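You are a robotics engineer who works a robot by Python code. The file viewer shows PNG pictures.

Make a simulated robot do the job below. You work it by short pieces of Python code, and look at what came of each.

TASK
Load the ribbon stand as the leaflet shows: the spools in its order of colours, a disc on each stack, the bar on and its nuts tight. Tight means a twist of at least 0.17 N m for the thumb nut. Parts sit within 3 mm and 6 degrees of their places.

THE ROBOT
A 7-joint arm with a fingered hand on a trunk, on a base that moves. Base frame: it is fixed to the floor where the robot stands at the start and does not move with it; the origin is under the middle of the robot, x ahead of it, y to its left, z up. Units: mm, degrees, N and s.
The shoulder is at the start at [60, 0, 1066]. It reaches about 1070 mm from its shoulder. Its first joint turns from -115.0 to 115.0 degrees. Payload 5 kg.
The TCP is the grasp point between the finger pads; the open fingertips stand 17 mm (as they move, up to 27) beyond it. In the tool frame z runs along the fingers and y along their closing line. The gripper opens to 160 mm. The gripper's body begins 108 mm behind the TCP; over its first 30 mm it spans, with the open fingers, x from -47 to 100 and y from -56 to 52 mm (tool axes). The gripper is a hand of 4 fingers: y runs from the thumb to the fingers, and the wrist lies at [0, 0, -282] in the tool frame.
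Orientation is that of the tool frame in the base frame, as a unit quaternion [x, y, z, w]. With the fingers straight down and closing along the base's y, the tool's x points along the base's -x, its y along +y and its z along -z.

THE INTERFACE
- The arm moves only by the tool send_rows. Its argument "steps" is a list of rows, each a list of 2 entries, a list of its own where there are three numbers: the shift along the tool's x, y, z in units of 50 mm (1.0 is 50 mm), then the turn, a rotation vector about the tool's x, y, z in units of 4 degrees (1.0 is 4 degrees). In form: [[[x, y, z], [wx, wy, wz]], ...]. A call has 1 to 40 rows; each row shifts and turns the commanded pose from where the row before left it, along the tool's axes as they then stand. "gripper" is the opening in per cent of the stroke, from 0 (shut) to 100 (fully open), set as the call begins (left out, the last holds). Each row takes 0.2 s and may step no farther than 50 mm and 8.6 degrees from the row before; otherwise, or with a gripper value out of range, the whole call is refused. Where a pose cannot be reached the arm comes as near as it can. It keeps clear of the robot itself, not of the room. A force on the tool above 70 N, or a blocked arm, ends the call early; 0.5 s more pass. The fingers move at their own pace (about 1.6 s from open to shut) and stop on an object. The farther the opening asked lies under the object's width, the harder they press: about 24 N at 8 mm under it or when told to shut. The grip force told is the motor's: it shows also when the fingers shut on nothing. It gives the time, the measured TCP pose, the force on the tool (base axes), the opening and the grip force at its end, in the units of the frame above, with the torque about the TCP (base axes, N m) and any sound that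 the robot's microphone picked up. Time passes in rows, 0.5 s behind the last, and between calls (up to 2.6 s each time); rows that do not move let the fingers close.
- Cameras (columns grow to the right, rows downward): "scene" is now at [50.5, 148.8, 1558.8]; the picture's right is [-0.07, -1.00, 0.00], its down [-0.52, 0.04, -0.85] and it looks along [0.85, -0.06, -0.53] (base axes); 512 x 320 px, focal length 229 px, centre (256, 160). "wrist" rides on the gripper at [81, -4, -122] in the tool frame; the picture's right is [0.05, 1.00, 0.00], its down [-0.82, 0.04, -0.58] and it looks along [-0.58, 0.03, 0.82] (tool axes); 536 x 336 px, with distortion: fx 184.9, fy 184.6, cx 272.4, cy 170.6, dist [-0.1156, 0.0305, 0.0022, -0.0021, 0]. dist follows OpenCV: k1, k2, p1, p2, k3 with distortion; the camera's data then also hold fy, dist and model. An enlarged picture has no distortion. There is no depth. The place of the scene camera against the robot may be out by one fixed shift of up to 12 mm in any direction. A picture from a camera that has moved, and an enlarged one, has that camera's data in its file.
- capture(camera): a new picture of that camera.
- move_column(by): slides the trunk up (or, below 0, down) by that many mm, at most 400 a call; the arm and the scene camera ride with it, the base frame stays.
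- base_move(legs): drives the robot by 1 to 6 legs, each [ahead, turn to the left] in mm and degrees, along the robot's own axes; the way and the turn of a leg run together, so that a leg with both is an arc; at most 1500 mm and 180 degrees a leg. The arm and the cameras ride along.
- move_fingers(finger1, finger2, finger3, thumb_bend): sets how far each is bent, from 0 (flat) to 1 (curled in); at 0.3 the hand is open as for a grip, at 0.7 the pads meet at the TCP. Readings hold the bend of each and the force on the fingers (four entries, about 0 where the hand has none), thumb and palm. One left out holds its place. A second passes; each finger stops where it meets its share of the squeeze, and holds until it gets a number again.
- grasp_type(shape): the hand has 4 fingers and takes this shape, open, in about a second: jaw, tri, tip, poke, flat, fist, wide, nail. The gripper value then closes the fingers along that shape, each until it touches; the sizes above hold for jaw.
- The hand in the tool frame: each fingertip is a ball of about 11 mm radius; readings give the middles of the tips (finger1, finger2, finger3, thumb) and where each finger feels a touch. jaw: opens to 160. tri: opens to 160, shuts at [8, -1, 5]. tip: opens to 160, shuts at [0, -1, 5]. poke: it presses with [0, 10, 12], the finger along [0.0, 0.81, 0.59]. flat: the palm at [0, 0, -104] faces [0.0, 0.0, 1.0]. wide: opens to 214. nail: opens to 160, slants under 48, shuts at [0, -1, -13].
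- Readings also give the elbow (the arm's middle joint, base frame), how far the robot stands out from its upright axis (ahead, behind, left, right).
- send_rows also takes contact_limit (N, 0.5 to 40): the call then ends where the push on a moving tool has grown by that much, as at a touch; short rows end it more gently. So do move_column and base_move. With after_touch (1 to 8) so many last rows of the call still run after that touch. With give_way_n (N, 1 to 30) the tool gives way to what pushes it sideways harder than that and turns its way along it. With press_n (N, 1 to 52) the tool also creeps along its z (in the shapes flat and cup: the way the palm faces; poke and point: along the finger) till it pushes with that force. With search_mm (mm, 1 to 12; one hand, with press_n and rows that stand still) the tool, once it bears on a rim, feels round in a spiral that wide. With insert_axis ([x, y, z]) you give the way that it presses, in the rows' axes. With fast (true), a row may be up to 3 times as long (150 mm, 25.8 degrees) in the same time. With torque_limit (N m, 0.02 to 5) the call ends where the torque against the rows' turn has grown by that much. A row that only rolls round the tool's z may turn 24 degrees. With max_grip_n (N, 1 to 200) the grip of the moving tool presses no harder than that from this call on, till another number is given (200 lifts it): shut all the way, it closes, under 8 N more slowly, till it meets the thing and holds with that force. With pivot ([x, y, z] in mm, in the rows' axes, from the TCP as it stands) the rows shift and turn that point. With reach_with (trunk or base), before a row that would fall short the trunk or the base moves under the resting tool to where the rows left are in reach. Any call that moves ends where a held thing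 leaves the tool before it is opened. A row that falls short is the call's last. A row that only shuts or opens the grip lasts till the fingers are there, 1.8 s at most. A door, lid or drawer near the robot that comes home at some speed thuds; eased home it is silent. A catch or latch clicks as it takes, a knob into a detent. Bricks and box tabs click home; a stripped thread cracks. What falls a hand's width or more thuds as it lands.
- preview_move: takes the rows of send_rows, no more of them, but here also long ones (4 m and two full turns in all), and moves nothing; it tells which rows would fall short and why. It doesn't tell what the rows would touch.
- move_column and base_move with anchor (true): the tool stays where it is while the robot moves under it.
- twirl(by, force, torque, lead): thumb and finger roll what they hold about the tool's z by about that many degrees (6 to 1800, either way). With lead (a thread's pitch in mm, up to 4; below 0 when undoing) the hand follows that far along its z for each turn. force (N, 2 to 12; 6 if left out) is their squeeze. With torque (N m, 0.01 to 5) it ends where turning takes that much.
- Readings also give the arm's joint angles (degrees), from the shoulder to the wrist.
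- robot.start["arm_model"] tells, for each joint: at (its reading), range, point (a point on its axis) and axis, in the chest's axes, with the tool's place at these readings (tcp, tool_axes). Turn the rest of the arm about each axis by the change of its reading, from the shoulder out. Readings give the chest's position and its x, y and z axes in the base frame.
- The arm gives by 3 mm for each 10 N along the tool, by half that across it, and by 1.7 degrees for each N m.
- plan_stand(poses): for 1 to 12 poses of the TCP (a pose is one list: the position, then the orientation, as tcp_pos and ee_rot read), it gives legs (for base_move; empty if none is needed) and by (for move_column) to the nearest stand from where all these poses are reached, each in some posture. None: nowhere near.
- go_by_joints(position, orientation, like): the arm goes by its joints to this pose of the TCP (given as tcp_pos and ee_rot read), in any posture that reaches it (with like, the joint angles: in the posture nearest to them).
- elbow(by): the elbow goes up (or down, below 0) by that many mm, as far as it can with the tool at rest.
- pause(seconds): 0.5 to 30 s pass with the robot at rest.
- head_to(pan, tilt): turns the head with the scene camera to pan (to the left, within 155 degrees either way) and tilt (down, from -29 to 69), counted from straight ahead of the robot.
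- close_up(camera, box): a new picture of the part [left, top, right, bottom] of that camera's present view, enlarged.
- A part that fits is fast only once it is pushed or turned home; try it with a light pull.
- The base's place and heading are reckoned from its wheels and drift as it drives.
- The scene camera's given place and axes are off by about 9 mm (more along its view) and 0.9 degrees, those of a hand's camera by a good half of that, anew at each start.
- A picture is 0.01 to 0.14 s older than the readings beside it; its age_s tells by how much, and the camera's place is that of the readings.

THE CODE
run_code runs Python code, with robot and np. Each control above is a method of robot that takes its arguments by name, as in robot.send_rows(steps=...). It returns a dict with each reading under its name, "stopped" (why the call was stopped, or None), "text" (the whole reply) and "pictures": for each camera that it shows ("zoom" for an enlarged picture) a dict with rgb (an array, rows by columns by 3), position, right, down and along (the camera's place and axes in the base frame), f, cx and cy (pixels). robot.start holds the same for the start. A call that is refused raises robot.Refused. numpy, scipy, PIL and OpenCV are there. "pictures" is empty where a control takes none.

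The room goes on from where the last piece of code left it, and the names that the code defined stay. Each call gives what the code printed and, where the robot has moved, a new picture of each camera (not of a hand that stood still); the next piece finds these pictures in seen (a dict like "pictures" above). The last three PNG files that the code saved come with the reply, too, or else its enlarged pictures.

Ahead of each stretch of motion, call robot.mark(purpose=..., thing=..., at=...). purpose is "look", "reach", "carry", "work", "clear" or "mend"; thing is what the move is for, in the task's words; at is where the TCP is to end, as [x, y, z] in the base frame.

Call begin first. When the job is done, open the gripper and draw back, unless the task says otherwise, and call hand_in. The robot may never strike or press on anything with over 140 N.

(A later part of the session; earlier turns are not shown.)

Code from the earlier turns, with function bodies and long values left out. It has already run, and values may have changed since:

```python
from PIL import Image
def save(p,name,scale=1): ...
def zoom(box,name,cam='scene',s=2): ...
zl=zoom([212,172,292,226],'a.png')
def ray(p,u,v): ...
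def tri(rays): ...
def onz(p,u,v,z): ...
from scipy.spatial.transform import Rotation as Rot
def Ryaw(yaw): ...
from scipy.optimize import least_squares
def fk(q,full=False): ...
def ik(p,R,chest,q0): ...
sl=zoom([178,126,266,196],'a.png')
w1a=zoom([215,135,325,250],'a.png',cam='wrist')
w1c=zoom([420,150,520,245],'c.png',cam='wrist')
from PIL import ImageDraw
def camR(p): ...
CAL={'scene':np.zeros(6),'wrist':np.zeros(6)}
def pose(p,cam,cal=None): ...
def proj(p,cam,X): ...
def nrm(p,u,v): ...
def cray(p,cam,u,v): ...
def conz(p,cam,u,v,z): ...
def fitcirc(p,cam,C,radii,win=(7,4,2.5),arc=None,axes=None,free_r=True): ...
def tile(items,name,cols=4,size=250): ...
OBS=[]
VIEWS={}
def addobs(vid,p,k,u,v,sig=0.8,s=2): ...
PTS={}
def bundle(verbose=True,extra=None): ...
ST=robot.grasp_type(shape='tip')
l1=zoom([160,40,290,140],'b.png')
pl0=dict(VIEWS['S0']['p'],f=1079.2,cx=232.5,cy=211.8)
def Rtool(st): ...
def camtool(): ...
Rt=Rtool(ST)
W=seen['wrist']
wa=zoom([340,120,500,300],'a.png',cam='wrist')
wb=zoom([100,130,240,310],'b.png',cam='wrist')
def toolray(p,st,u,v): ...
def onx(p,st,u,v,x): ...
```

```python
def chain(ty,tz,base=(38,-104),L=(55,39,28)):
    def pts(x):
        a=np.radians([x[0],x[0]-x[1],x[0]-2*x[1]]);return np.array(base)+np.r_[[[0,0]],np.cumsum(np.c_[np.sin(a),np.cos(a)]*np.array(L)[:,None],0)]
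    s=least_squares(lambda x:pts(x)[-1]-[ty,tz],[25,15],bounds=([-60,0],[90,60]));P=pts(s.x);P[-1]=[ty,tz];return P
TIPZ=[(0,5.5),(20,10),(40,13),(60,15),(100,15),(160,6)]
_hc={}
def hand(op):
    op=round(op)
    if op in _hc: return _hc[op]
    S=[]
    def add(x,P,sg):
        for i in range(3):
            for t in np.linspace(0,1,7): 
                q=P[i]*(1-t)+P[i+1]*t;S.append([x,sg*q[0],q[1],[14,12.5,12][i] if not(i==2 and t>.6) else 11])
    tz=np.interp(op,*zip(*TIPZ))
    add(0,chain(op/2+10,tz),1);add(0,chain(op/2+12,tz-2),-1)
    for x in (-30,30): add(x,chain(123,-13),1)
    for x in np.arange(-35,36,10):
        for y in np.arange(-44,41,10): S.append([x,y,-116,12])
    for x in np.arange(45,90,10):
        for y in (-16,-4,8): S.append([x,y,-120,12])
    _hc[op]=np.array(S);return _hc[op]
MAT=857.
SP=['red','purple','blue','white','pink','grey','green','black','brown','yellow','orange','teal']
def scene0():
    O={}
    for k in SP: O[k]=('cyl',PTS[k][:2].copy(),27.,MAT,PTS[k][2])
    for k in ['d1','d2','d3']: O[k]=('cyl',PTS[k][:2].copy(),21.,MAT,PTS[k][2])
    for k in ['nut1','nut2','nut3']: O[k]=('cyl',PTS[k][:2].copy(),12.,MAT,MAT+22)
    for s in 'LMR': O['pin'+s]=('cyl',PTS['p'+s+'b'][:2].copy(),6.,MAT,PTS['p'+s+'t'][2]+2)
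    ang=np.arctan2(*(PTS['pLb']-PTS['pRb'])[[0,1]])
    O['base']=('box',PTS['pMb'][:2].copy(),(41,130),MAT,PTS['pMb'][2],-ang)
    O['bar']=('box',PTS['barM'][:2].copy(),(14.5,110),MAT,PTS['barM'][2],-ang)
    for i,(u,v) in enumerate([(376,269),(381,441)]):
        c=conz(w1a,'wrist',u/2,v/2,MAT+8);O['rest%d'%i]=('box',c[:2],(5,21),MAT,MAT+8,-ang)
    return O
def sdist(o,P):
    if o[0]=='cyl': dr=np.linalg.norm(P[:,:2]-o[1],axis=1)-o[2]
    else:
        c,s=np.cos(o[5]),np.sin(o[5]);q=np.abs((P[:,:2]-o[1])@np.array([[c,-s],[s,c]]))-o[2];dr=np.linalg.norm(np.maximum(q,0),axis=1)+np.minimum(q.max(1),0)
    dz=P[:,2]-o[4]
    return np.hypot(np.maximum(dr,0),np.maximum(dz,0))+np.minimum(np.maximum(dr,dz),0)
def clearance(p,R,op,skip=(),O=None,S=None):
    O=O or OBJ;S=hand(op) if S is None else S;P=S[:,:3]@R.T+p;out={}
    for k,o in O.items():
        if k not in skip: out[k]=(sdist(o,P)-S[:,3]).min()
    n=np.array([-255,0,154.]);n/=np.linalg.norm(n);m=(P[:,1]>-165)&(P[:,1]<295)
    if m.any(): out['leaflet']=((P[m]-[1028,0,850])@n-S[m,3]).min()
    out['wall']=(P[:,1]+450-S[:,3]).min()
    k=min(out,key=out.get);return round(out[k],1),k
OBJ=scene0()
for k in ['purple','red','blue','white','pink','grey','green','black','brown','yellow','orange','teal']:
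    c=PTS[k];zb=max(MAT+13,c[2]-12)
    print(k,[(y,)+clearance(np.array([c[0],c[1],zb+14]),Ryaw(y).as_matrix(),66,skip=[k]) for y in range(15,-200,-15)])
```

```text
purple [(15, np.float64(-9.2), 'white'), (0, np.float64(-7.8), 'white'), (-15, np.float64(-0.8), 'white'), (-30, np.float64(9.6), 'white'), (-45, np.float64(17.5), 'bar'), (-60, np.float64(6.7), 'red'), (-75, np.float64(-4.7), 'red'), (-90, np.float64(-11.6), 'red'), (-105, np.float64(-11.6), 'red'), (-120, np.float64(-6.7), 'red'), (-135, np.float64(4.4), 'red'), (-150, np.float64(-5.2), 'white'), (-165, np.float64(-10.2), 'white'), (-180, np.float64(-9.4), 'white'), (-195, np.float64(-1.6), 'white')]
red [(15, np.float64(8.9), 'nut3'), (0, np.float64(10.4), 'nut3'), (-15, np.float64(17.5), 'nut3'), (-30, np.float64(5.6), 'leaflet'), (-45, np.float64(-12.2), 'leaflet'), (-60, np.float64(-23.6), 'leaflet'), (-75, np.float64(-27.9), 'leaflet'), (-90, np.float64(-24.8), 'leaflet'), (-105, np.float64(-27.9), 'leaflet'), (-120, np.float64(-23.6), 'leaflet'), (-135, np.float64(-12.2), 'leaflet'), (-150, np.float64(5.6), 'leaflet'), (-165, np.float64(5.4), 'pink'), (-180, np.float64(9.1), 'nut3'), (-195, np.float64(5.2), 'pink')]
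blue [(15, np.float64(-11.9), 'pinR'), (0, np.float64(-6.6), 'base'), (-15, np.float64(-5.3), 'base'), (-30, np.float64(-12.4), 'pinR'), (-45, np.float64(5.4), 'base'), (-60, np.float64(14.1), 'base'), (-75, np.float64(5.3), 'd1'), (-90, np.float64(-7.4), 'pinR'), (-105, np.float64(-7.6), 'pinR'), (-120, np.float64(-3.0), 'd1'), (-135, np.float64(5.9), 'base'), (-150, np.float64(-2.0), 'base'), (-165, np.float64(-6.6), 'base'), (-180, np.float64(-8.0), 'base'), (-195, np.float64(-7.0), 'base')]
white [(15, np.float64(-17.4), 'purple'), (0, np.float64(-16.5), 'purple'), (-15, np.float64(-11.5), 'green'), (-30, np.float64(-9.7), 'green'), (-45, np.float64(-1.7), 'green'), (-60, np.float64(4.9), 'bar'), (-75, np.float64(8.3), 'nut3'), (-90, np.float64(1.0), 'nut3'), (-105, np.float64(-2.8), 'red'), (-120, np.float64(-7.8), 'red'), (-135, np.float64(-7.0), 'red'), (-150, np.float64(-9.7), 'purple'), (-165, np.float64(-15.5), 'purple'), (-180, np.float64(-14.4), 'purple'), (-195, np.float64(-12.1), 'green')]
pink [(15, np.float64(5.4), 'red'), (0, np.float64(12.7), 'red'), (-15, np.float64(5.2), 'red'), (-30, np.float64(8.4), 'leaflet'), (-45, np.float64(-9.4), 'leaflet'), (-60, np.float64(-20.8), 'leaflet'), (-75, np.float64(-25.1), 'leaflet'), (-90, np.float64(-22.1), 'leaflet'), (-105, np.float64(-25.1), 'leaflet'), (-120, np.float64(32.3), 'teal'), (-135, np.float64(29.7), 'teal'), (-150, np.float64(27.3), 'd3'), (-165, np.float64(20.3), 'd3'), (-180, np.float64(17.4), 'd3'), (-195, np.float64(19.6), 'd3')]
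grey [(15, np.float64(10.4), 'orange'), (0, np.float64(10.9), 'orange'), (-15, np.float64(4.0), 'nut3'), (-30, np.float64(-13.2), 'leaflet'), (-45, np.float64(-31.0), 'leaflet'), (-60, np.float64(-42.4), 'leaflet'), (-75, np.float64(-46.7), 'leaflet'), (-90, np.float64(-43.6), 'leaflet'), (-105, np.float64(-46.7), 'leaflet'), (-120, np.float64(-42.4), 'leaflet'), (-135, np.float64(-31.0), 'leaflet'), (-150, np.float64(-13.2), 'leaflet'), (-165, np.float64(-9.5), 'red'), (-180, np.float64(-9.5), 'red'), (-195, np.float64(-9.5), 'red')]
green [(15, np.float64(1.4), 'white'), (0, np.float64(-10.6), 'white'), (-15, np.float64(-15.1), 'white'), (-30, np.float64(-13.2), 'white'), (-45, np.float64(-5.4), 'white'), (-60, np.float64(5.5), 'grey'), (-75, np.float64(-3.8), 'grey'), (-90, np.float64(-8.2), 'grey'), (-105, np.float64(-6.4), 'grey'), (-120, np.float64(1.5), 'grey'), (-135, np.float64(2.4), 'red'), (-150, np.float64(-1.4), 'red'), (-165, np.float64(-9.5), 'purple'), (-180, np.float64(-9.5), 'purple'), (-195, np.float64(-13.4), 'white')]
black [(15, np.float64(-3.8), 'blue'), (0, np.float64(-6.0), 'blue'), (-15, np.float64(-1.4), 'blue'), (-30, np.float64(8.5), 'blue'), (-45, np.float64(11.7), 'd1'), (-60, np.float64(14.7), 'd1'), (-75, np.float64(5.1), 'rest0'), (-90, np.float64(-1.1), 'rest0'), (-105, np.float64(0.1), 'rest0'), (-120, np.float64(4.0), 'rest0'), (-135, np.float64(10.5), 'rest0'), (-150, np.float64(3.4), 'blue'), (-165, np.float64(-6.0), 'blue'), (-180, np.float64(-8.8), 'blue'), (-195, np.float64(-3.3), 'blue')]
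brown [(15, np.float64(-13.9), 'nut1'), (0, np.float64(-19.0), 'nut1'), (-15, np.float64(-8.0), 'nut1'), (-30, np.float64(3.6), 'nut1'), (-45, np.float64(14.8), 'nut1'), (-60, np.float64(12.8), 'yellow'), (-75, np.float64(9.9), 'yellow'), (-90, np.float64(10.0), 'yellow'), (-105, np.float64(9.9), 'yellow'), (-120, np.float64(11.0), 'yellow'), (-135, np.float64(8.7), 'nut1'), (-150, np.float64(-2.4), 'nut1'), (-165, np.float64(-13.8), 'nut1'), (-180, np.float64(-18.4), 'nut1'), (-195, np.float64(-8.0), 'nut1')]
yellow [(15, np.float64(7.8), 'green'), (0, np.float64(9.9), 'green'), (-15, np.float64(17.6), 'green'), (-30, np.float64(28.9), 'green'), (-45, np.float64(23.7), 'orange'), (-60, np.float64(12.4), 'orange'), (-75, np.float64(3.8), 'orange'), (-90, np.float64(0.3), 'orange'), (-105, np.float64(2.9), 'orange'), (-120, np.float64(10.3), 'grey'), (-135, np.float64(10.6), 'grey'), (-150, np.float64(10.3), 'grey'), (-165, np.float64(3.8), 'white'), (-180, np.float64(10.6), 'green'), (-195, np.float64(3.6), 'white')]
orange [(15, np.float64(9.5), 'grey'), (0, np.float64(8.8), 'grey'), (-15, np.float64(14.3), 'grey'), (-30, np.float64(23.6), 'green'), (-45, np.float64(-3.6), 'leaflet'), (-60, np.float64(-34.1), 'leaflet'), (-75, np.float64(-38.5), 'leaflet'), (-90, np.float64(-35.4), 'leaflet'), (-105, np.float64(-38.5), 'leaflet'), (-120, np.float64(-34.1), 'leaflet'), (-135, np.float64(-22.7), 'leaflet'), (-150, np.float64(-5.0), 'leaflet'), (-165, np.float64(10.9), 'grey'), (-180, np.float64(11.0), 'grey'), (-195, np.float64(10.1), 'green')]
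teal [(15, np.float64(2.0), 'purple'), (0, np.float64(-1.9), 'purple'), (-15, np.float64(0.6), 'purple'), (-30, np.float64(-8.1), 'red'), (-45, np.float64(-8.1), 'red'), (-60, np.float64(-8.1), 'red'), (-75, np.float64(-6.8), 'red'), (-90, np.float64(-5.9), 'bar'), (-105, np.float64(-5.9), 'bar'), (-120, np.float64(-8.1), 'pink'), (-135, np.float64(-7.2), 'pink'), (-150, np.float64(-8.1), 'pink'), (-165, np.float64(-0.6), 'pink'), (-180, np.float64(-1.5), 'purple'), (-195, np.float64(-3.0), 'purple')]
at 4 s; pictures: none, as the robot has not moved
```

```python
from scipy.spatial.transform import Slerp
CMD={'p':np.array([618.3,-266.5,1064.0]),'R':Ryaw(0.1)}
LOG=[]
def fillet(W,rad):
    W=[np.array(w,float) for w in W];out=[W[0]];marks=[0]
    for i in range(1,len(W)-1):
        a,b,c=W[i-1],W[i],W[i+1];la,lb=np.linalg.norm(b-a),np.linalg.norm(c-b)
        r=rad[i-1] if hasattr(rad,'__len__') else rad
        ra=min(r,la*(0.5 if i>1 else 0.95));rb=min(r,lb*(0.5 if i<len(W)-2 else 0.95))
        p0=b+(a-b)*ra/la;p2=b+(c-b)*rb/lb
        for t in np.linspace(0,1,13): out.append((1-t)**2*p0+2*t*(1-t)*b+t*t*p2)
        marks.append(len(out)-7)
    out.append(W[-1]);marks.append(len(out)-1);out=np.array(out)
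    s=np.r_[0,np.cumsum(np.linalg.norm(np.diff(out,axis=0),axis=1))];return out,s,s[marks]
def plan(way,R1=None,rad=50,v=42,acc=16,turn=(0,1),w=7.8,v0=None,v1=None):
    p0,R0=CMD['p'],CMD['R'];R1=R0 if R1 is None else (Ryaw(R1) if np.isscalar(R1) else R1)
    P,s,sm_=fillet([p0]+list(way),rad);L=max(s[-1],1e-6)
    rv=(R0.inv()*R1).as_rotvec();ang=np.degrees(np.linalg.norm(rv))
    u=np.linspace(0,1,400);x=np.clip((u-turn[0])/(turn[1]-turn[0]),0,1)
    sm=0.5*x+0.5*(3*x*x-2*x**3);dsm=np.gradient(sm,u)
    vel=np.minimum(v,w*L/np.maximum(ang*dsm,1e-9))
    ds=L/399;vel[0]=min(vel[0],v0 or acc*.5);vel[-1]=min(vel[-1],v1 or acc*.4)
    for i in range(1,400): vel[i]=min(vel[i],np.sqrt(vel[i-1]**2+2*acc*ds))
    for i in range(398,-1,-1): vel[i]=min(vel[i],np.sqrt(vel[i+1]**2+2*acc*.8*ds))
    T=np.r_[0,np.cumsum(ds/((vel[1:]+vel[:-1])/2))];n=max(1,int(np.ceil(T[-1])))
    uu=np.interp(np.linspace(0,T[-1],n+1),T,u)[1:]
    return [(np.array([np.interp(q*L,s,P[:,j]) for j in range(3)]),R0*Rot.from_rotvec(rv*np.interp(q,u,sm))) for q in uu]
def torows(poses):
    p,R=CMD['p'],CMD['R'];rows=[]
    for q,Q in poses:
        rows.append([list(map(float,R.inv().apply(q-p)/50)),list(map(float,np.degrees((R.inv()*Q).as_rotvec())/4))]);p,R=q,Q
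    return rows
def check(poses,op,skip=(),held=None):
    S=hand(op)
    if held is not None: S=np.r_[S,held]
    pp=[(CMD['p'],CMD['R'])]+poses;best=(999,'',0)
    for i in range(1,len(pp)):
        for t in (0.33,0.66,1):
            c=clearance(pp[i-1][0]*(1-t)+pp[i][0]*t,(pp[i-1][1]*Rot.from_rotvec((pp[i-1][1].inv()*pp[i][1]).as_rotvec()*t)).as_matrix(),op,skip,S=S)
            if c[0]<best[0]: best=(float(c[0]),c[1],i)
    return best
def brief(r):
    e=np.degrees((Rot.from_quat(r['ee_rot'])*CMD['R'].inv()).as_rotvec())
    print('t',r['clock'],'tcp',np.array(r['tcp_pos']),'-cmd',(np.array(r['tcp_pos'])-CMD['p']).round(1),'rot',e.round(2),'F',np.array(r['wrist_force']),'T',np.array(r['wrist_torque']),'w',r['gripper_width'],'g',r['gripper_force'],'stop',r['stopped'])
    ex=[l for l in r['text'].split('\n') if l.split(':')[0] not in robot.start and not l.startswith('at ')]
    if ex: print('  ',ex)
def run(poses,**kw):
    global ST
    r=robot.send_rows(steps=torows(poses),**kw);ST=r
    if poses: CMD['p'],CMD['R']=poses[-1][0].copy(),poses[-1][1]
    LOG.append((CMD['p'].copy(),CMD['R'],{k:v for k,v in r.items() if k!='pictures'}))
    brief(r);return r
ps_=plan([[775,-105,1060]],-26)
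print(len(ps_),check(ps_,80))
robot.mark(purpose='reach',thing='purple spool',at=[887,12,895])
r=run(ps_,gripper=43);print(r['text']);print(r['pictures'].keys())
```

```text
8 (34.8, 'pinR', 8)
t 6.1 tcp [ 773.7 -103.6 1058.6] -cmd [-1.3  1.4 -1.4] rot [0.03 0.11 0.12] F [-0.8  0.   0. ] T [ 0.    0.03 -0.02] w 70.0 g 0.0 stop None
   ["joints allow a turn about the tool's z of: [280.0, -70.0]"]
clock: 6.1
tcp_pos: [773.7, -103.6, 1058.6]
ee_rot: [0.224, 0.975, 0.0, -0.001]
wrist_force: [-0.8, 0.0, 0.0]
wrist_torque: [0.0, 0.03, -0.02]
gripper_width: 70.0
gripper_force: 0.0
shape: tip
bend: [0.01, 0.55, 0.01, 0.51]
finger forces: [0.0, 0.0, 0.0, 0.1, 0.1, 0.1]
fingertips: [[30.4, 124.1, -14.4], [0.3, 40.6, 6.1], [-30.5, 123.9, -14.0], [-0.4, -51.9, 3.7]]
joint angles: [16.4, 9.3, 4.0, 101.2, -24.3, 82.4, -99.9]
elbow: [402.4, -26.2, 1443.7]
joints allow a turn about the tool's z of: [280.0, -70.0]
trunk travel left (down, up): [-675.0, 315.0]
robot x, y, heading: [239.7, 1.4, -0.0]
stands out: [629.0, 302.0, 345.0, 345.0]
chest position: [243.7, 1.0, 1065.6]
chest axes: [[1.0, 0.0025, 0.0001], [-0.0025, 1.0, 0.0], [-0.0001, 0.0, 1.0]]
head pan, tilt: [-14.1, 49.9]
dict_keys([])
at 6 s; pictures: scene, wrist
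```

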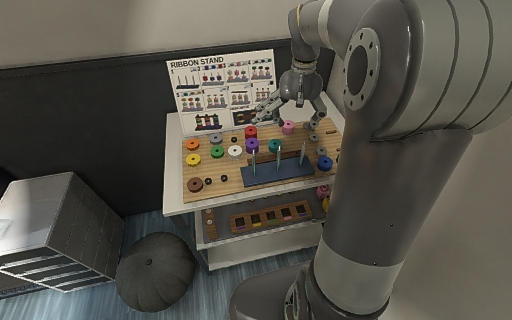

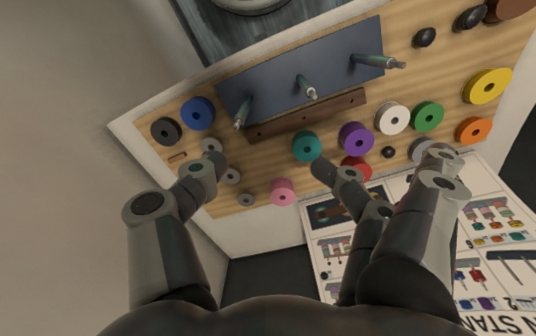

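```python
def snap(cam,X,raw,h=28):
    u,v=proj(raw,cam,X)[0];Hh,Ww=raw['rgb'].shape[:2];w=h*1.6
    if not(2<u<Ww-2 and 2<v<Hh-2): return None
    u=np.clip(u,w,Ww-w);v=np.clip(v,h,Hh-h)
    return robot.close_up(camera=cam,box=[float(u-w),float(v-h),float(u+w),float(v+h)])['pictures']['zoom']
def occluded(X,st,op=None):
    S=hand(op or st['gripper_width']);Rt=Rtool(st);x=Rt.T@(X-st['tcp_pos']);o=np.array([81,-4,-122.]);d=(x-o)/np.linalg.norm(x-o)
    S=S[S[:,2]>-110];q=S[:,:3]-o;t=q@d
    return bool(((np.linalg.norm(q-np.outer(t,d),axis=1)<S[:,3]-1)&(t<np.linalg.norm(x-o))).any())
ONMAT=SP+['d1','d2','d3']
def newview(vid,cam='wrist'):
    raw=robot.capture(camera=cam)['pictures'][cam]
    VIEWS[vid]=dict(cam=cam,p={k:v for k,v in raw.items() if k!='rgb'},station=1,st={k:v for k,v in ST.items() if k!='pictures'});return raw
def observe(vid,raw,names,cam='wrist',out='a.png',win=(14,7,3,2),add=True):
    items=[]
    for k in names:
        if cam=='wrist' and occluded(PTS[k],ST): continue
        p=snap(cam,PTS[k],raw)
        if p is None: continue
        rr=[20.9,6.6] if k[0]=='d' else ([3.5] if k.startswith('bar') else [26.7,6.5])
        ft=fitcirc(p,cam,PTS[k],rr,win=win[:2],free_r=False);ft=fitcirc(p,cam,ft['C'],rr,win=win[2:])
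        ok=ft['inl']>0.6 and np.abs(ft['r']-rr).max()<1.2
        print(k,'d',(ft['C']-PTS[k])[:2],'r',ft['r'],round(ft['inl'],2),round(ft['med'],2),'' if ok else 'REJ')
        items.append((p,ft,k+('' if ok else ' REJ')))
        if ok and add: OBS.append(dict(v=vid,pt=k,n=nrm(p,*ft['uv']),sig=0.35/min(p['f'],1100)*(1 if ft['inl']>.85 else 2),r=ft['r'],z=ft['C'][2]))
    if items: tile(items,out,cols=6,size=200)
raw=newview('W2');observe('W2',raw,ONMAT+['barR','barM'])
w2a=zoom([205,55,330,145],'b.png',cam='wrist');w2b=zoom([320,10,440,115],'c.png',cam='wrist')
```

```text
purple d [ 0.07 -3.96] r [26.9   6.78] 0.99 0.09 
blue d [ 0.69 -3.39] r [26.77  6.82] 0.96 0.12 
white d [ 0.17 -4.15] r [26.94  6.82] 1.0 0.08 
pink d [-0.15 -3.35] r [26.81  6.79] 0.99 0.08 
green d [ 0.11 -4.29] r [26.85  6.79] 0.99 0.13 
black d [ 0.85 -3.12] r [26.74  6.75] 0.99 0.11 
yellow d [ 0.07 -4.62] r [26.85  6.84] 1.0 0.13 
orange d [ 0.01 -4.5 ] r [26.86  6.81] 0.98 0.15 
teal d [ 0.29 -3.78] r [26.84  6.84] 0.98 0.11 
d2 d [ 0.47 -3.22] r [20.89  6.73] 0.88 0.06 
d3 d [-0.01 -3.13] r [20.83  6.76] 1.0 0.06 
barR d [ 0.52 -3.71] r [3.55] 1.0 0.05 
barM d [-3.49  2.2 ] r [3.67] 0.19 0.52 REJ
at 6 s; pictures: a.png, b.png, c.png
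```

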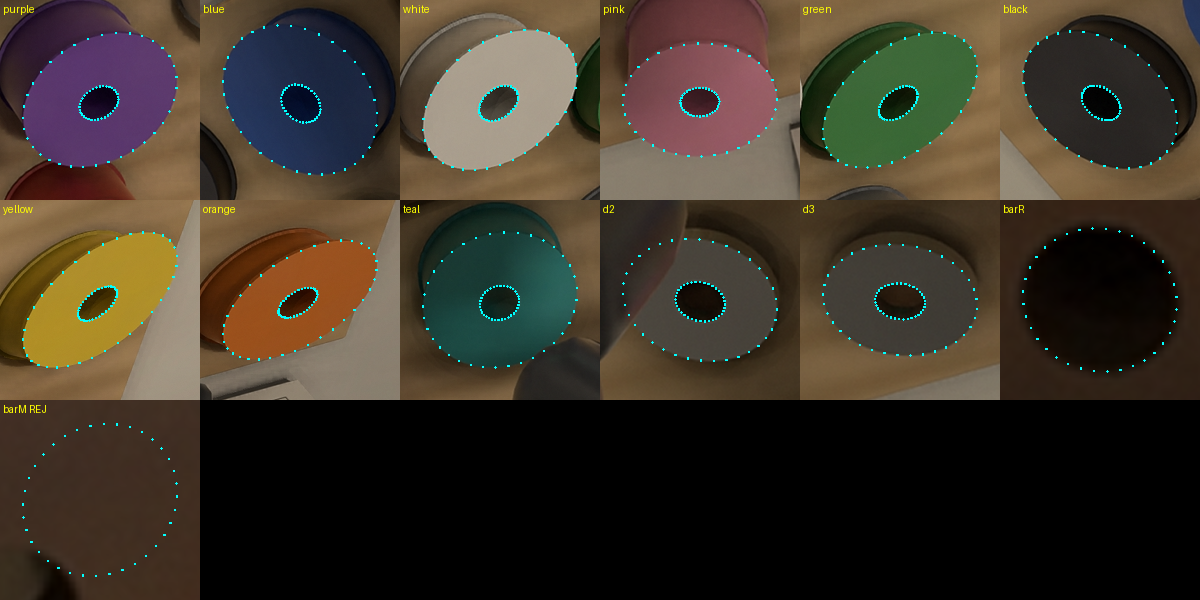

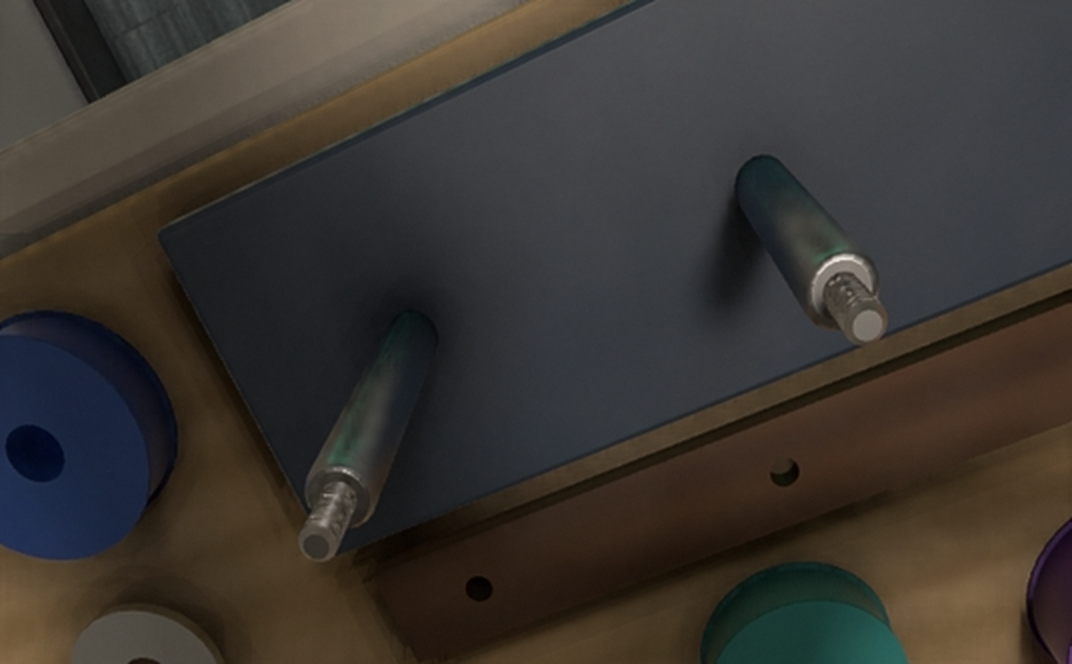

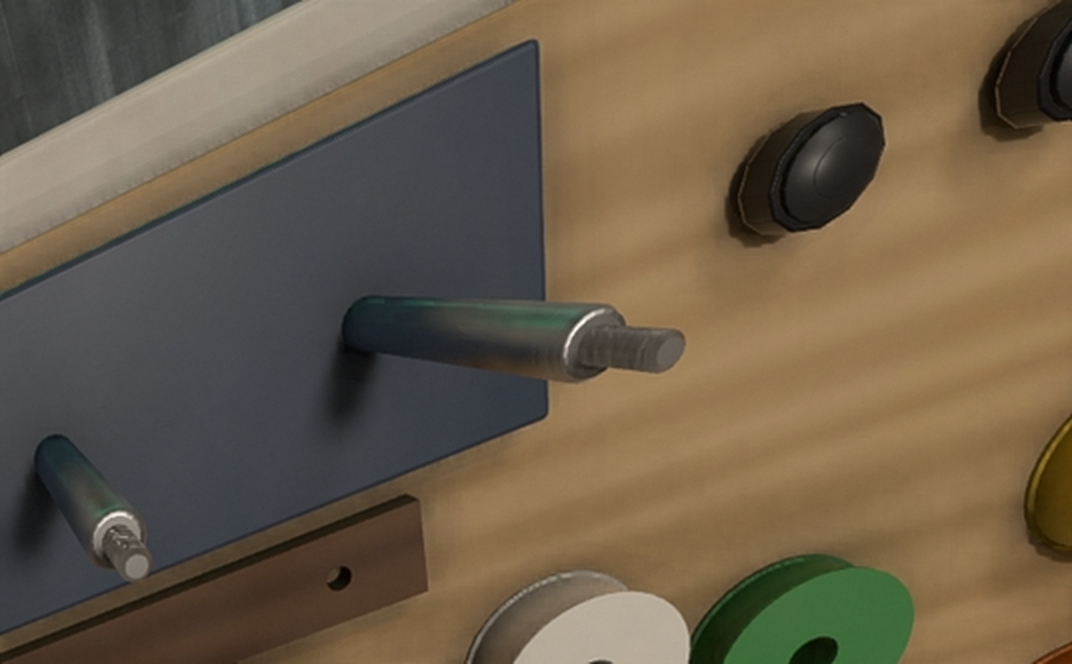

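```python
def seedfit(vid,raw,k,p,u,v,rr,z=None,win=(4,3,2),cam='wrist',sig=0.4):
    C=conz(p,cam,u/2,v/2,z or PTS[k][2]);q=snap(cam,C,raw);ft=fitcirc(q,cam,C,rr,win=win)
    print(k,ft['C'],ft['r'],round(ft['inl'],2));OBS.append(dict(v=vid,pt=k,n=nrm(q,*ft['uv']),sig=sig/q['f']));return (q,ft,k)
it=[seedfit('W2',raw,'pRt',w2a,317,545,[2.0]),seedfit('W2',raw,'pMt',w2a,868,325,[2.0]),seedfit('W2',raw,'pLt',w2b,669,350,[2.0]),seedfit('W2',raw,'barM',w2a,784,472,[3.5]),seedfit('W2',raw,'barL',w2b,339,578,[3.5],z=867.3)]
tile(it,'a.png',cols=5,size=200)
for k,(u,v) in {'pRs':(338,498),'pMs':(845,287),'pRb':(413,335),'pMb':(760,180)}.items(): addobs('W2',w2a,k,u,v,sig=1.2)
for k,(u,v) in {'pLs':(598,342),'pLb':(366,324),'bBL':(547,416),'barBL':(428,590)}.items(): addobs('W2',w2b,k,u,v,sig=1.2)
addobs('W2',w2b,'nut2',836,166,sig=2)
PTS['barL']=it[-1][1]['C']
def ex(g,cs,cw): return [(g('barL')+g('barR')-2*g('barM'))/0.15]
bundle(True,ex)
```

```text
pRt [ 750.82 -138.78 1000.63] [1.91] 1.0
pMt [ 752.48  -54.17 1000.61] [1.99] 1.0
pLt [ 754.08   30.59 1000.6 ] [2.] 0.85
barM [817.64 -68.43 867.29] [3.61] 0.75
barL [819.29  16.11 867.3 ] [3.59] 0.94
cost 29.3 n 133 scene [ 0.5   0.69 -1.46  0.21 -0.48  0.48] [ 3.09 -0.89  0.1 ] wrist [-2.68 -2.71 -3.36  0.15 -0.86 -0.03] +- [2.11 2.53 3.08 0.09 0.12 0.16] st [ 3.65  0.86 -0.1 ]
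bad []
bBL [791.7  71.8 876.4] [2.4 2.8 3.6]
bBR [ 785.1 -184.2  876.4] [2.  2.  3.6]
barBL [829.5  38.7 870. ] [2.3 2.7 3.6]
barL [815.4  14.3 869.9] [2.2 2.6 3.7]
barM [813.4 -70.  869.9] [2.  2.3 3.6]
barR [ 811.5 -154.3  870. ] [1.9 2.  3.6]
black [ 736.4 -312.1  877.7] [1.8 1.7 3.6]
blue [ 733.  -232.5  885.8] [1.9 1.9 3.6]
brown [760.7 237.4 878.7] [2.7 3.5 3.6]
d1 [ 798.6 -249.9  873. ] [1.8 1.8 3.6]
d2 [ 873.1 -251.6  873. ] [1.7 1.7 3.6]
d3 [ 947.5 -253.4  873. ] [1.8 1.7 3.6]
green [894.  142.2 878.4] [2.4 3.  3.6]
grey [967.7 138.  878.3] [3.6 3.  4.3]
lBL [1026.1  266.1  855.5] [12.9  4.  10.7]
lBR [1024.1 -151.   848.5] [13.2  4.9 11.1]
lTL [1188.1  264.2 1107.6] [24.7  4.7 11.1]
lTR [1168.4 -154.4 1111.2] [23.2  7.2 10.6]
matBR [ 990.4 -378.3  857.5] [2.5 1.8 3.8]
matFR [ 692.6 -370.6  857.5] [2.1 1.8 3.8]
nut1 [763.5 191.1 878. ] [2.8 3.4 3.8]
nut2 [762.3 135.9 879. ] [2.6 3.1 3.8]
nut3 [939.8  67.3 880.9] [12.   3.1 10.7]
orange [958.7 232.7 878.7] [2.7 3.4 3.6]
pLb [750.4  29.3 876.5] [2.3 2.7 3.6]
pLs [750.4  29.3 981.9] [2.2 2.6 3.4]
pLt [ 750.4   29.3 1002.6] [2.2 2.6 3.4]
pMb [748.3 -55.1 876.5] [2.1 2.4 3.6]
pMs [748.3 -55.2 981.9] [2.1 2.3 3.4]
pMt [ 748.4  -55.3 1002.6] [2.1 2.3 3.4]
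pRb [ 746.2 -139.5  876.5] [2.  2.1 3.6]
pRs [ 746.3 -139.7  981.9] [2.  2.1 3.4]
pRt [ 746.3 -139.7 1002.7] [2.  2.1 3.4]
pink [ 949.5 -164.1  898. ] [1.8 2.  3.6]
purple [883.1   6.  898.1] [2.1 2.5 3.6]
red [953.3  -5.4 898.1] [2.2 2.5 3.6]
teal [867.1 -82.8 886. ] [1.9 2.2 3.6]
white [870.7  76.  886.4] [2.3 2.8 3.6]
yellow [874.4 234.6 878.5] [2.6 3.4 3.6]
S0 [ 0.01 -0.02 -0.08  0.01  0.01  0.01]
W0 [-0.01  0.03  0.11  0.02  0.01 -0.01]
S1 [ 0.01  0.02  0.08  0.   -0.01 -0.01]
W1 [ 0.14 -0.21 -0.36 -0.06  0.06  0.  ]
W2 [-0.15  0.19  0.25 -0.03 -0.06 -0.02]
at 6 s; pictures: a.png
```

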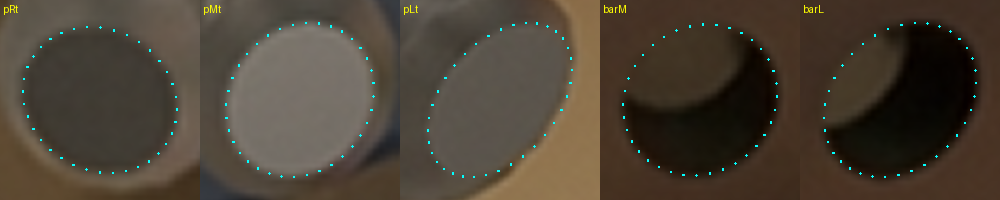

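```python
MAT=859.; OBJ=scene0(); TIPZ=[(0,5.5),(160,6)];_hc.clear()
def hand(op,off=None):
    op=round(op);off=-5.5 if off is None else off
    if (op,off) in _hc: return _hc[op,off]
    S=[]
    def add(x,P,sg):
        for i in range(3):
            for t in np.linspace(0,1,7): 
                q=P[i]*(1-t)+P[i+1]*t;S.append([x,sg*q[0],q[1],[14,12.5,12][i] if not(i==2 and t>.6) else 11])
    add(0,chain(op/2+11+off,6),1);add(0,chain(op/2+11-off,4),-1)
    for x in (-30,30): add(x,chain(124,-14),1)
    for x in np.arange(-35,36,10):
        for y in np.arange(-44,41,10): S.append([x,y,-116,12])
    for x in np.arange(45,90,10):
        for y in (-16,-4,8): S.append([x,y,-120,12])
    _hc[op,off]=np.array(S);return _hc[op,off]
def tcp_for(c,yaw,off=(0,-5.5)): return np.r_[c[:2]-Ryaw(yaw).apply([off[0],off[1],0])[:2],c[2]]
tg=tcp_for(np.r_[PTS['purple'][:2],955],-45);print(tg)
ps_=plan([np.r_[tg[:2],1045],tg],-45,rad=90,turn=(0,0.8));print(len(ps_),check(ps_,70))
r=run(ps_);print(r['fingertips'])
raw=newview('W3');observe('W3',raw,ONMAT+['barR','barM','barL'])
w3a=zoom([180,105,360,225],'b.png',cam='wrist')
s3=zoom([215,85,315,165],'c.png')
```

```text
[887.03   9.9  955.  ]
8 (39.9, 'pinR', 1)
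t 8.3 tcp [886.6   9.5 952.7] -cmd [-0.4 -0.4 -2.3] rot [-0.17  0.19  0.23] F [0.  0.5 0.4] T [-0.02 -0.01 -0.02] w 68.7 g 0.0 stop None
   ["joints allow a turn about the tool's z of: [330.0, -120.0]"]
[[30.3, 122.4, -13.3], [-0.2, 44.5, 5.6], [-29.5, 122.1, -13.7], [-0.2, -46.2, 4.3]]
red d [-2.77  1.83] r [26.49  6.77] 0.81 0.1 
purple d [-2.14  1.67] r [26.51  6.78] 0.97 0.11 
blue d [-0.57  2.61] r [26.67  6.75] 0.82 0.11 
white d [-2.03  0.92] r [26.49  6.79] 0.92 0.11 
pink d [-2.26  3.13] r [26.57  6.73] 0.99 0.09 
grey d [-3.33  0.4 ] r [26.5   6.77] 0.99 0.09 
green d [-2.39  0.23] r [26.46  6.79] 0.9 0.11 
black d [-0.65  2.71] r [26.61  6.71] 0.97 0.17 
orange d [-3.4  -0.93] r [26.41  6.77] 0.74 0.11 
d1 d [-0.98  2.79] r [20.67  6.76] 0.9 0.07 
d3 d [-1.91  3.35] r [20.55  6.6 ] 0.66 0.11 
barR d [-1.25  2.35] r [3.52] 1.0 0.08 
barM d [-1.38  1.81] r [3.56] 1.0 0.11 
barL d [-1.49  1.32] r [3.6] 0.81 0.09
at 8 s; pictures: scene, wrist, a.png, b.png, c.png
```

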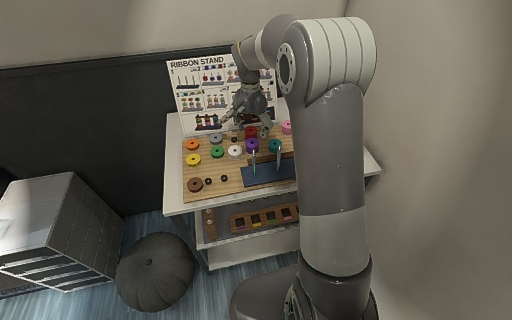

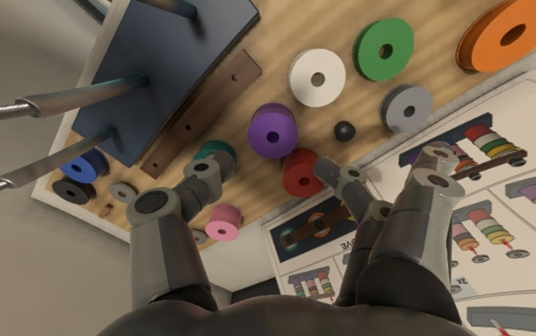

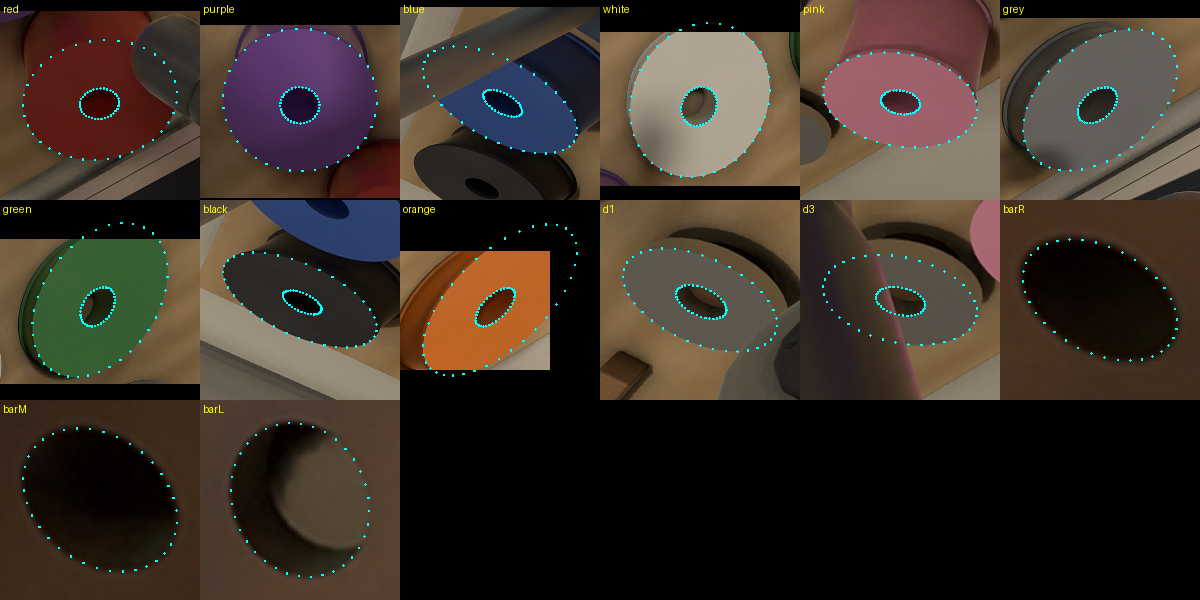

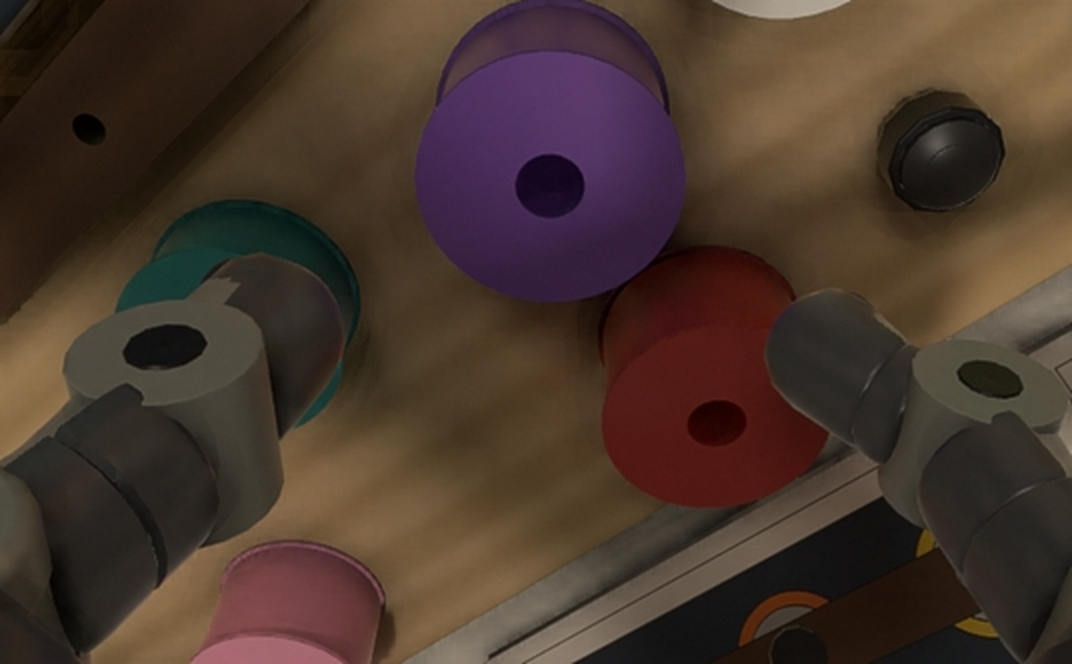

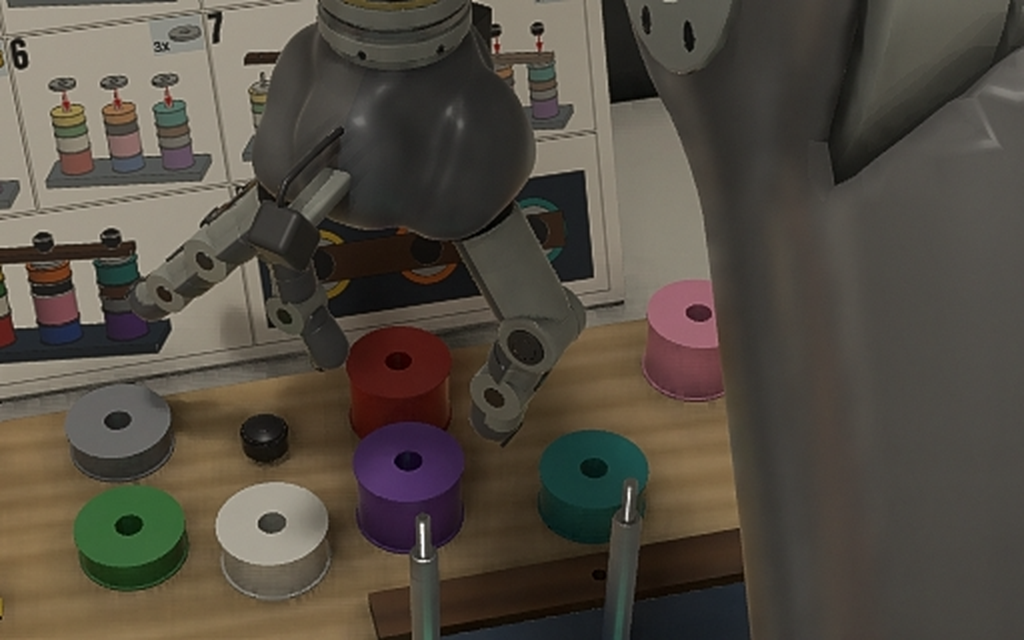

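```python
CT=np.array([81.,-4.,-122.])
def camtcp(raw):
    Rc=camR(raw);Rt=Rc@RCT.T;return np.array(raw['position'])-Rt@CT,Rot.from_matrix(Rt)
RCT=camtool()[1]
for v in ['W2','W3']:
    V=VIEWS[v];p,R=camtcp(V['p']);st=V['st'];a,b=fk(np.array(st['joint angles']))
    print(v,p,np.array(st['tcp_pos']),np.degrees((R*Rot.from_quat(st['ee_rot']).inv()).as_rotvec()),'fk',Rot.from_euler('z',0.14,degrees=True).apply(a)+[243.4,0.9,1065.8])
c=robot.capture(camera='wrist');print(c.keys(),c['text'])
addobs('W3',w3a,'nut3',945,157,sig=2)
bundle(True,ex)
w3b=zoom([0,80,160,200],'a.png',cam='wrist');w3c=zoom([130,30,280,180],'b.png',cam='wrist')
```

```text
W2 [ 775.06 -105.01 1058.2 ] [ 773.7 -103.6 1058.6] [ 0.1  -0.09 -0.03] fk [ 774.95 -104.84 1059.09]
W3 [886.73   9.46 952.3 ] [886.6   9.5 952.7] [-0.01 -0.03 -0.05] fk [887.04   9.09 953.8 ]
dict_keys(['stopped', 'text', 'taken', 'pictures']) taken
cost 34.2 n 148 scene [-0.9   0.3  -1.43  0.14 -0.5   0.4 ] [-0.34  1.77  1.68] wrist [-0.45 -4.17 -4.29  0.23 -0.84 -0.08] +- [1.86 2.41 2.98 0.07 0.11 0.15] st [ 2.58  0.36 -0.09]
bad []
bBL [790.4  75.7 874. ] [2.1 2.3 3.4]
bBR [ 784.3 -181.7  874. ] [1.7 1.6 3.4]
barBL [828.3  42.4 867.7] [1.9 2.1 3.4]
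barL [814.2  17.9 867.7] [1.8 2.  3.4]
barM [812.4 -66.9 867.7] [1.7 1.8 3.4]
barR [ 810.6 -151.6  867.7] [1.5 1.6 3.4]
black [ 735.3 -310.3  875.6] [1.5 1.4 3.4]
blue [ 731.8 -230.3  883.7] [1.6 1.5 3.4]
brown [759.  242.  876.3] [2.4 2.8 3.4]
d1 [ 797.8 -247.7  870.7] [1.4 1.4 3.4]
d2 [ 872.7 -249.3  870.6] [1.3 1.3 3.4]
d3 [ 947.5 -251.   870.6] [1.2 1.2 3.4]
green [893.1 146.5 875.9] [2.  2.4 3.4]
grey [966.9 142.4 875.9] [2.  2.3 3.4]
lBL [1025.4  271.1  852.9] [12.8  3.4 10.6]
lBR [1023.8 -147.8  846.1] [13.2  4.7 11. ]
lTL [1188.   269.6 1106. ] [24.5  4.1 11.1]
lTR [1169.  -150.9 1109.9] [23.1  7.  10.6]
matBR [ 990.3 -376.4  855.3] [2.  1.3 3.6]
matFR [ 691.5 -369.2  855.2] [1.8 1.6 3.6]
nut1 [761.9 195.5 875.6] [2.6 2.7 3.5]
nut2 [760.8 140.  876.7] [2.3 2.5 3.5]
nut3 [939.3  71.3 878.3] [3.  2.2 4.4]
orange [958.  237.5 876. ] [2.2 2.6 3.4]
pLb [749.2  32.9 874.1] [2.  2.1 3.4]
pLs [749.1  32.9 980.2] [2.  2.1 3.3]
pLt [ 749.2   32.9 1001. ] [2.  2.1 3.3]
pMb [747.2 -52.  874.1] [1.8 1.9 3.4]
pMs [747.2 -52.  980.2] [1.8 1.9 3.3]
pMt [ 747.3  -52.1 1001.1] [1.8 1.9 3.3]
pRb [ 745.2 -136.8  874.1] [1.7 1.7 3.4]
pRs [ 745.3 -136.9  980.1] [1.7 1.7 3.3]
pRt [ 745.3 -137.  1001.1] [1.7 1.7 3.3]
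pink [ 949.4 -161.2  895.6] [1.3 1.4 3.3]
purple [882.4   9.7 895.7] [1.7 1.9 3.3]
red [952.9  -1.7 895.7] [1.6 1.9 3.3]
teal [866.5 -79.7 883.6] [1.6 1.7 3.4]
white [869.9  79.9 883.9] [1.9 2.2 3.3]
yellow [873.3 239.4 876. ] [2.3 2.7 3.4]
S0 [ 0.04  0.03 -0.01  0.03  0.    0.02]
W0 [-0.03 -0.03  0.14  0.01  0.01 -0.01]
S1 [-0.04 -0.02  0.03 -0.02 -0.   -0.01]
W1 [ 0.22 -0.34 -0.45 -0.08  0.07  0.02]
W2 [-0.46  0.58 -0.23 -0.07 -0.03  0.01]
W3 [ 0.28 -0.22  0.53  0.05 -0.06 -0.05]
at 8 s; pictures: a.png, b.png
```

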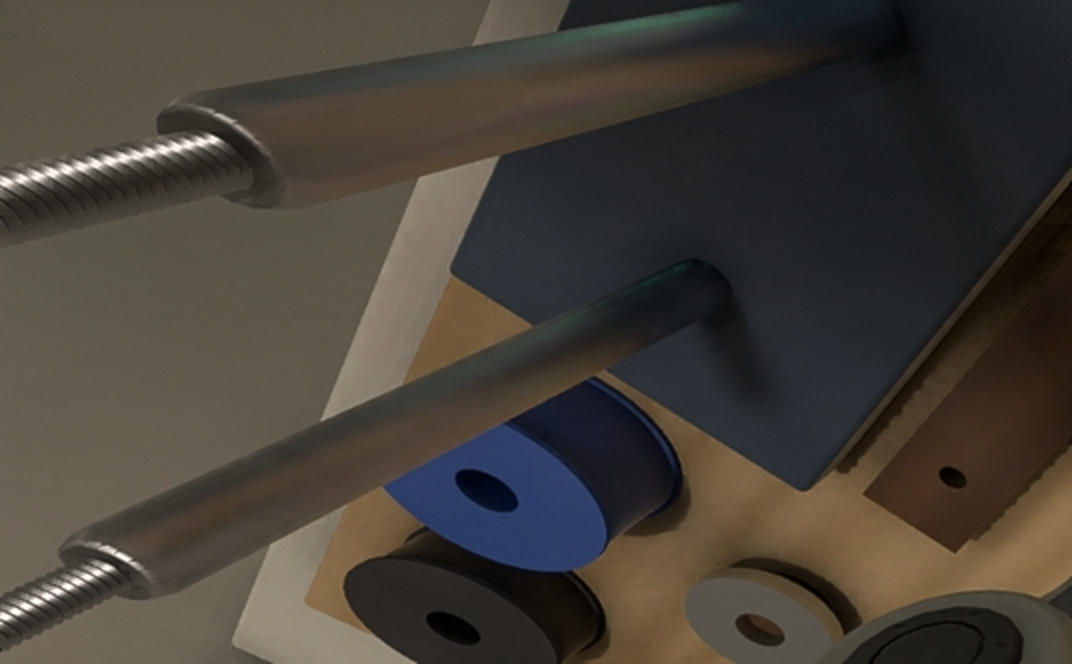

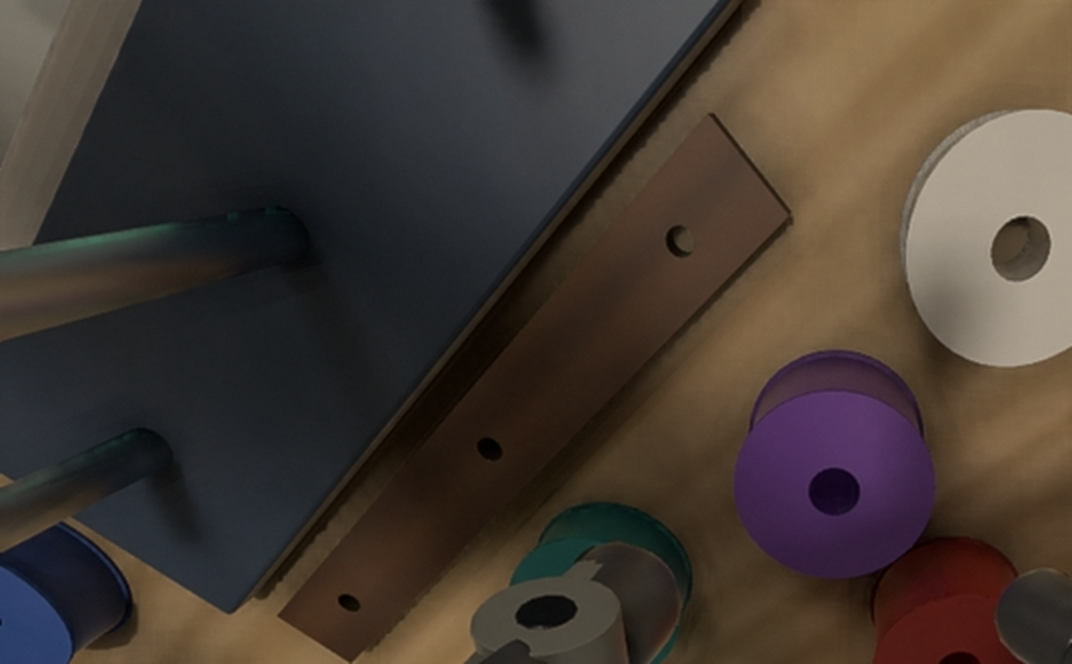

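```python
def ballring(p,cam,X,r):
    o,R=pose(p,cam);d=X-o;L=np.linalg.norm(d);d/=L;e1=np.cross(d,[0,0,1.]);e1/=np.linalg.norm(e1);e2=np.cross(d,e1)
    t=np.linspace(0,2*np.pi,60);return proj(p,cam,X+r*(np.outer(np.cos(t),e1)+np.outer(np.sin(t),e2)))
def overlay(p,curves,name,s=2):
    im=Image.fromarray(np.asarray(p['rgb']).astype(np.uint8));im=im.resize((im.width*s,im.height*s),Image.LANCZOS);d=ImageDraw.Draw(im)
    for c in curves:
        for q in c: d.ellipse([q[0]*s-1,q[1]*s-1,q[0]*s+1,q[1]*s+1],fill=(0,255,255))
    im.save(name)
p_,R_=camtcp(raw);tips=[p_+R_.apply(t) for t in ST['fingertips']]
overlay(w3a,[ballring(w3a,'wrist',t,11) for t in tips],'a.png')
s3b=zoom([222,110,282,142],'b.png');s3b['fix']=np.r_[CAL['shift'],0,0,0]
overlay(s3b,[ballring(s3b,'scene',t,11) for t in tips],'b.png')
```

```text
at 8 s; pictures: a.png, b.png
```

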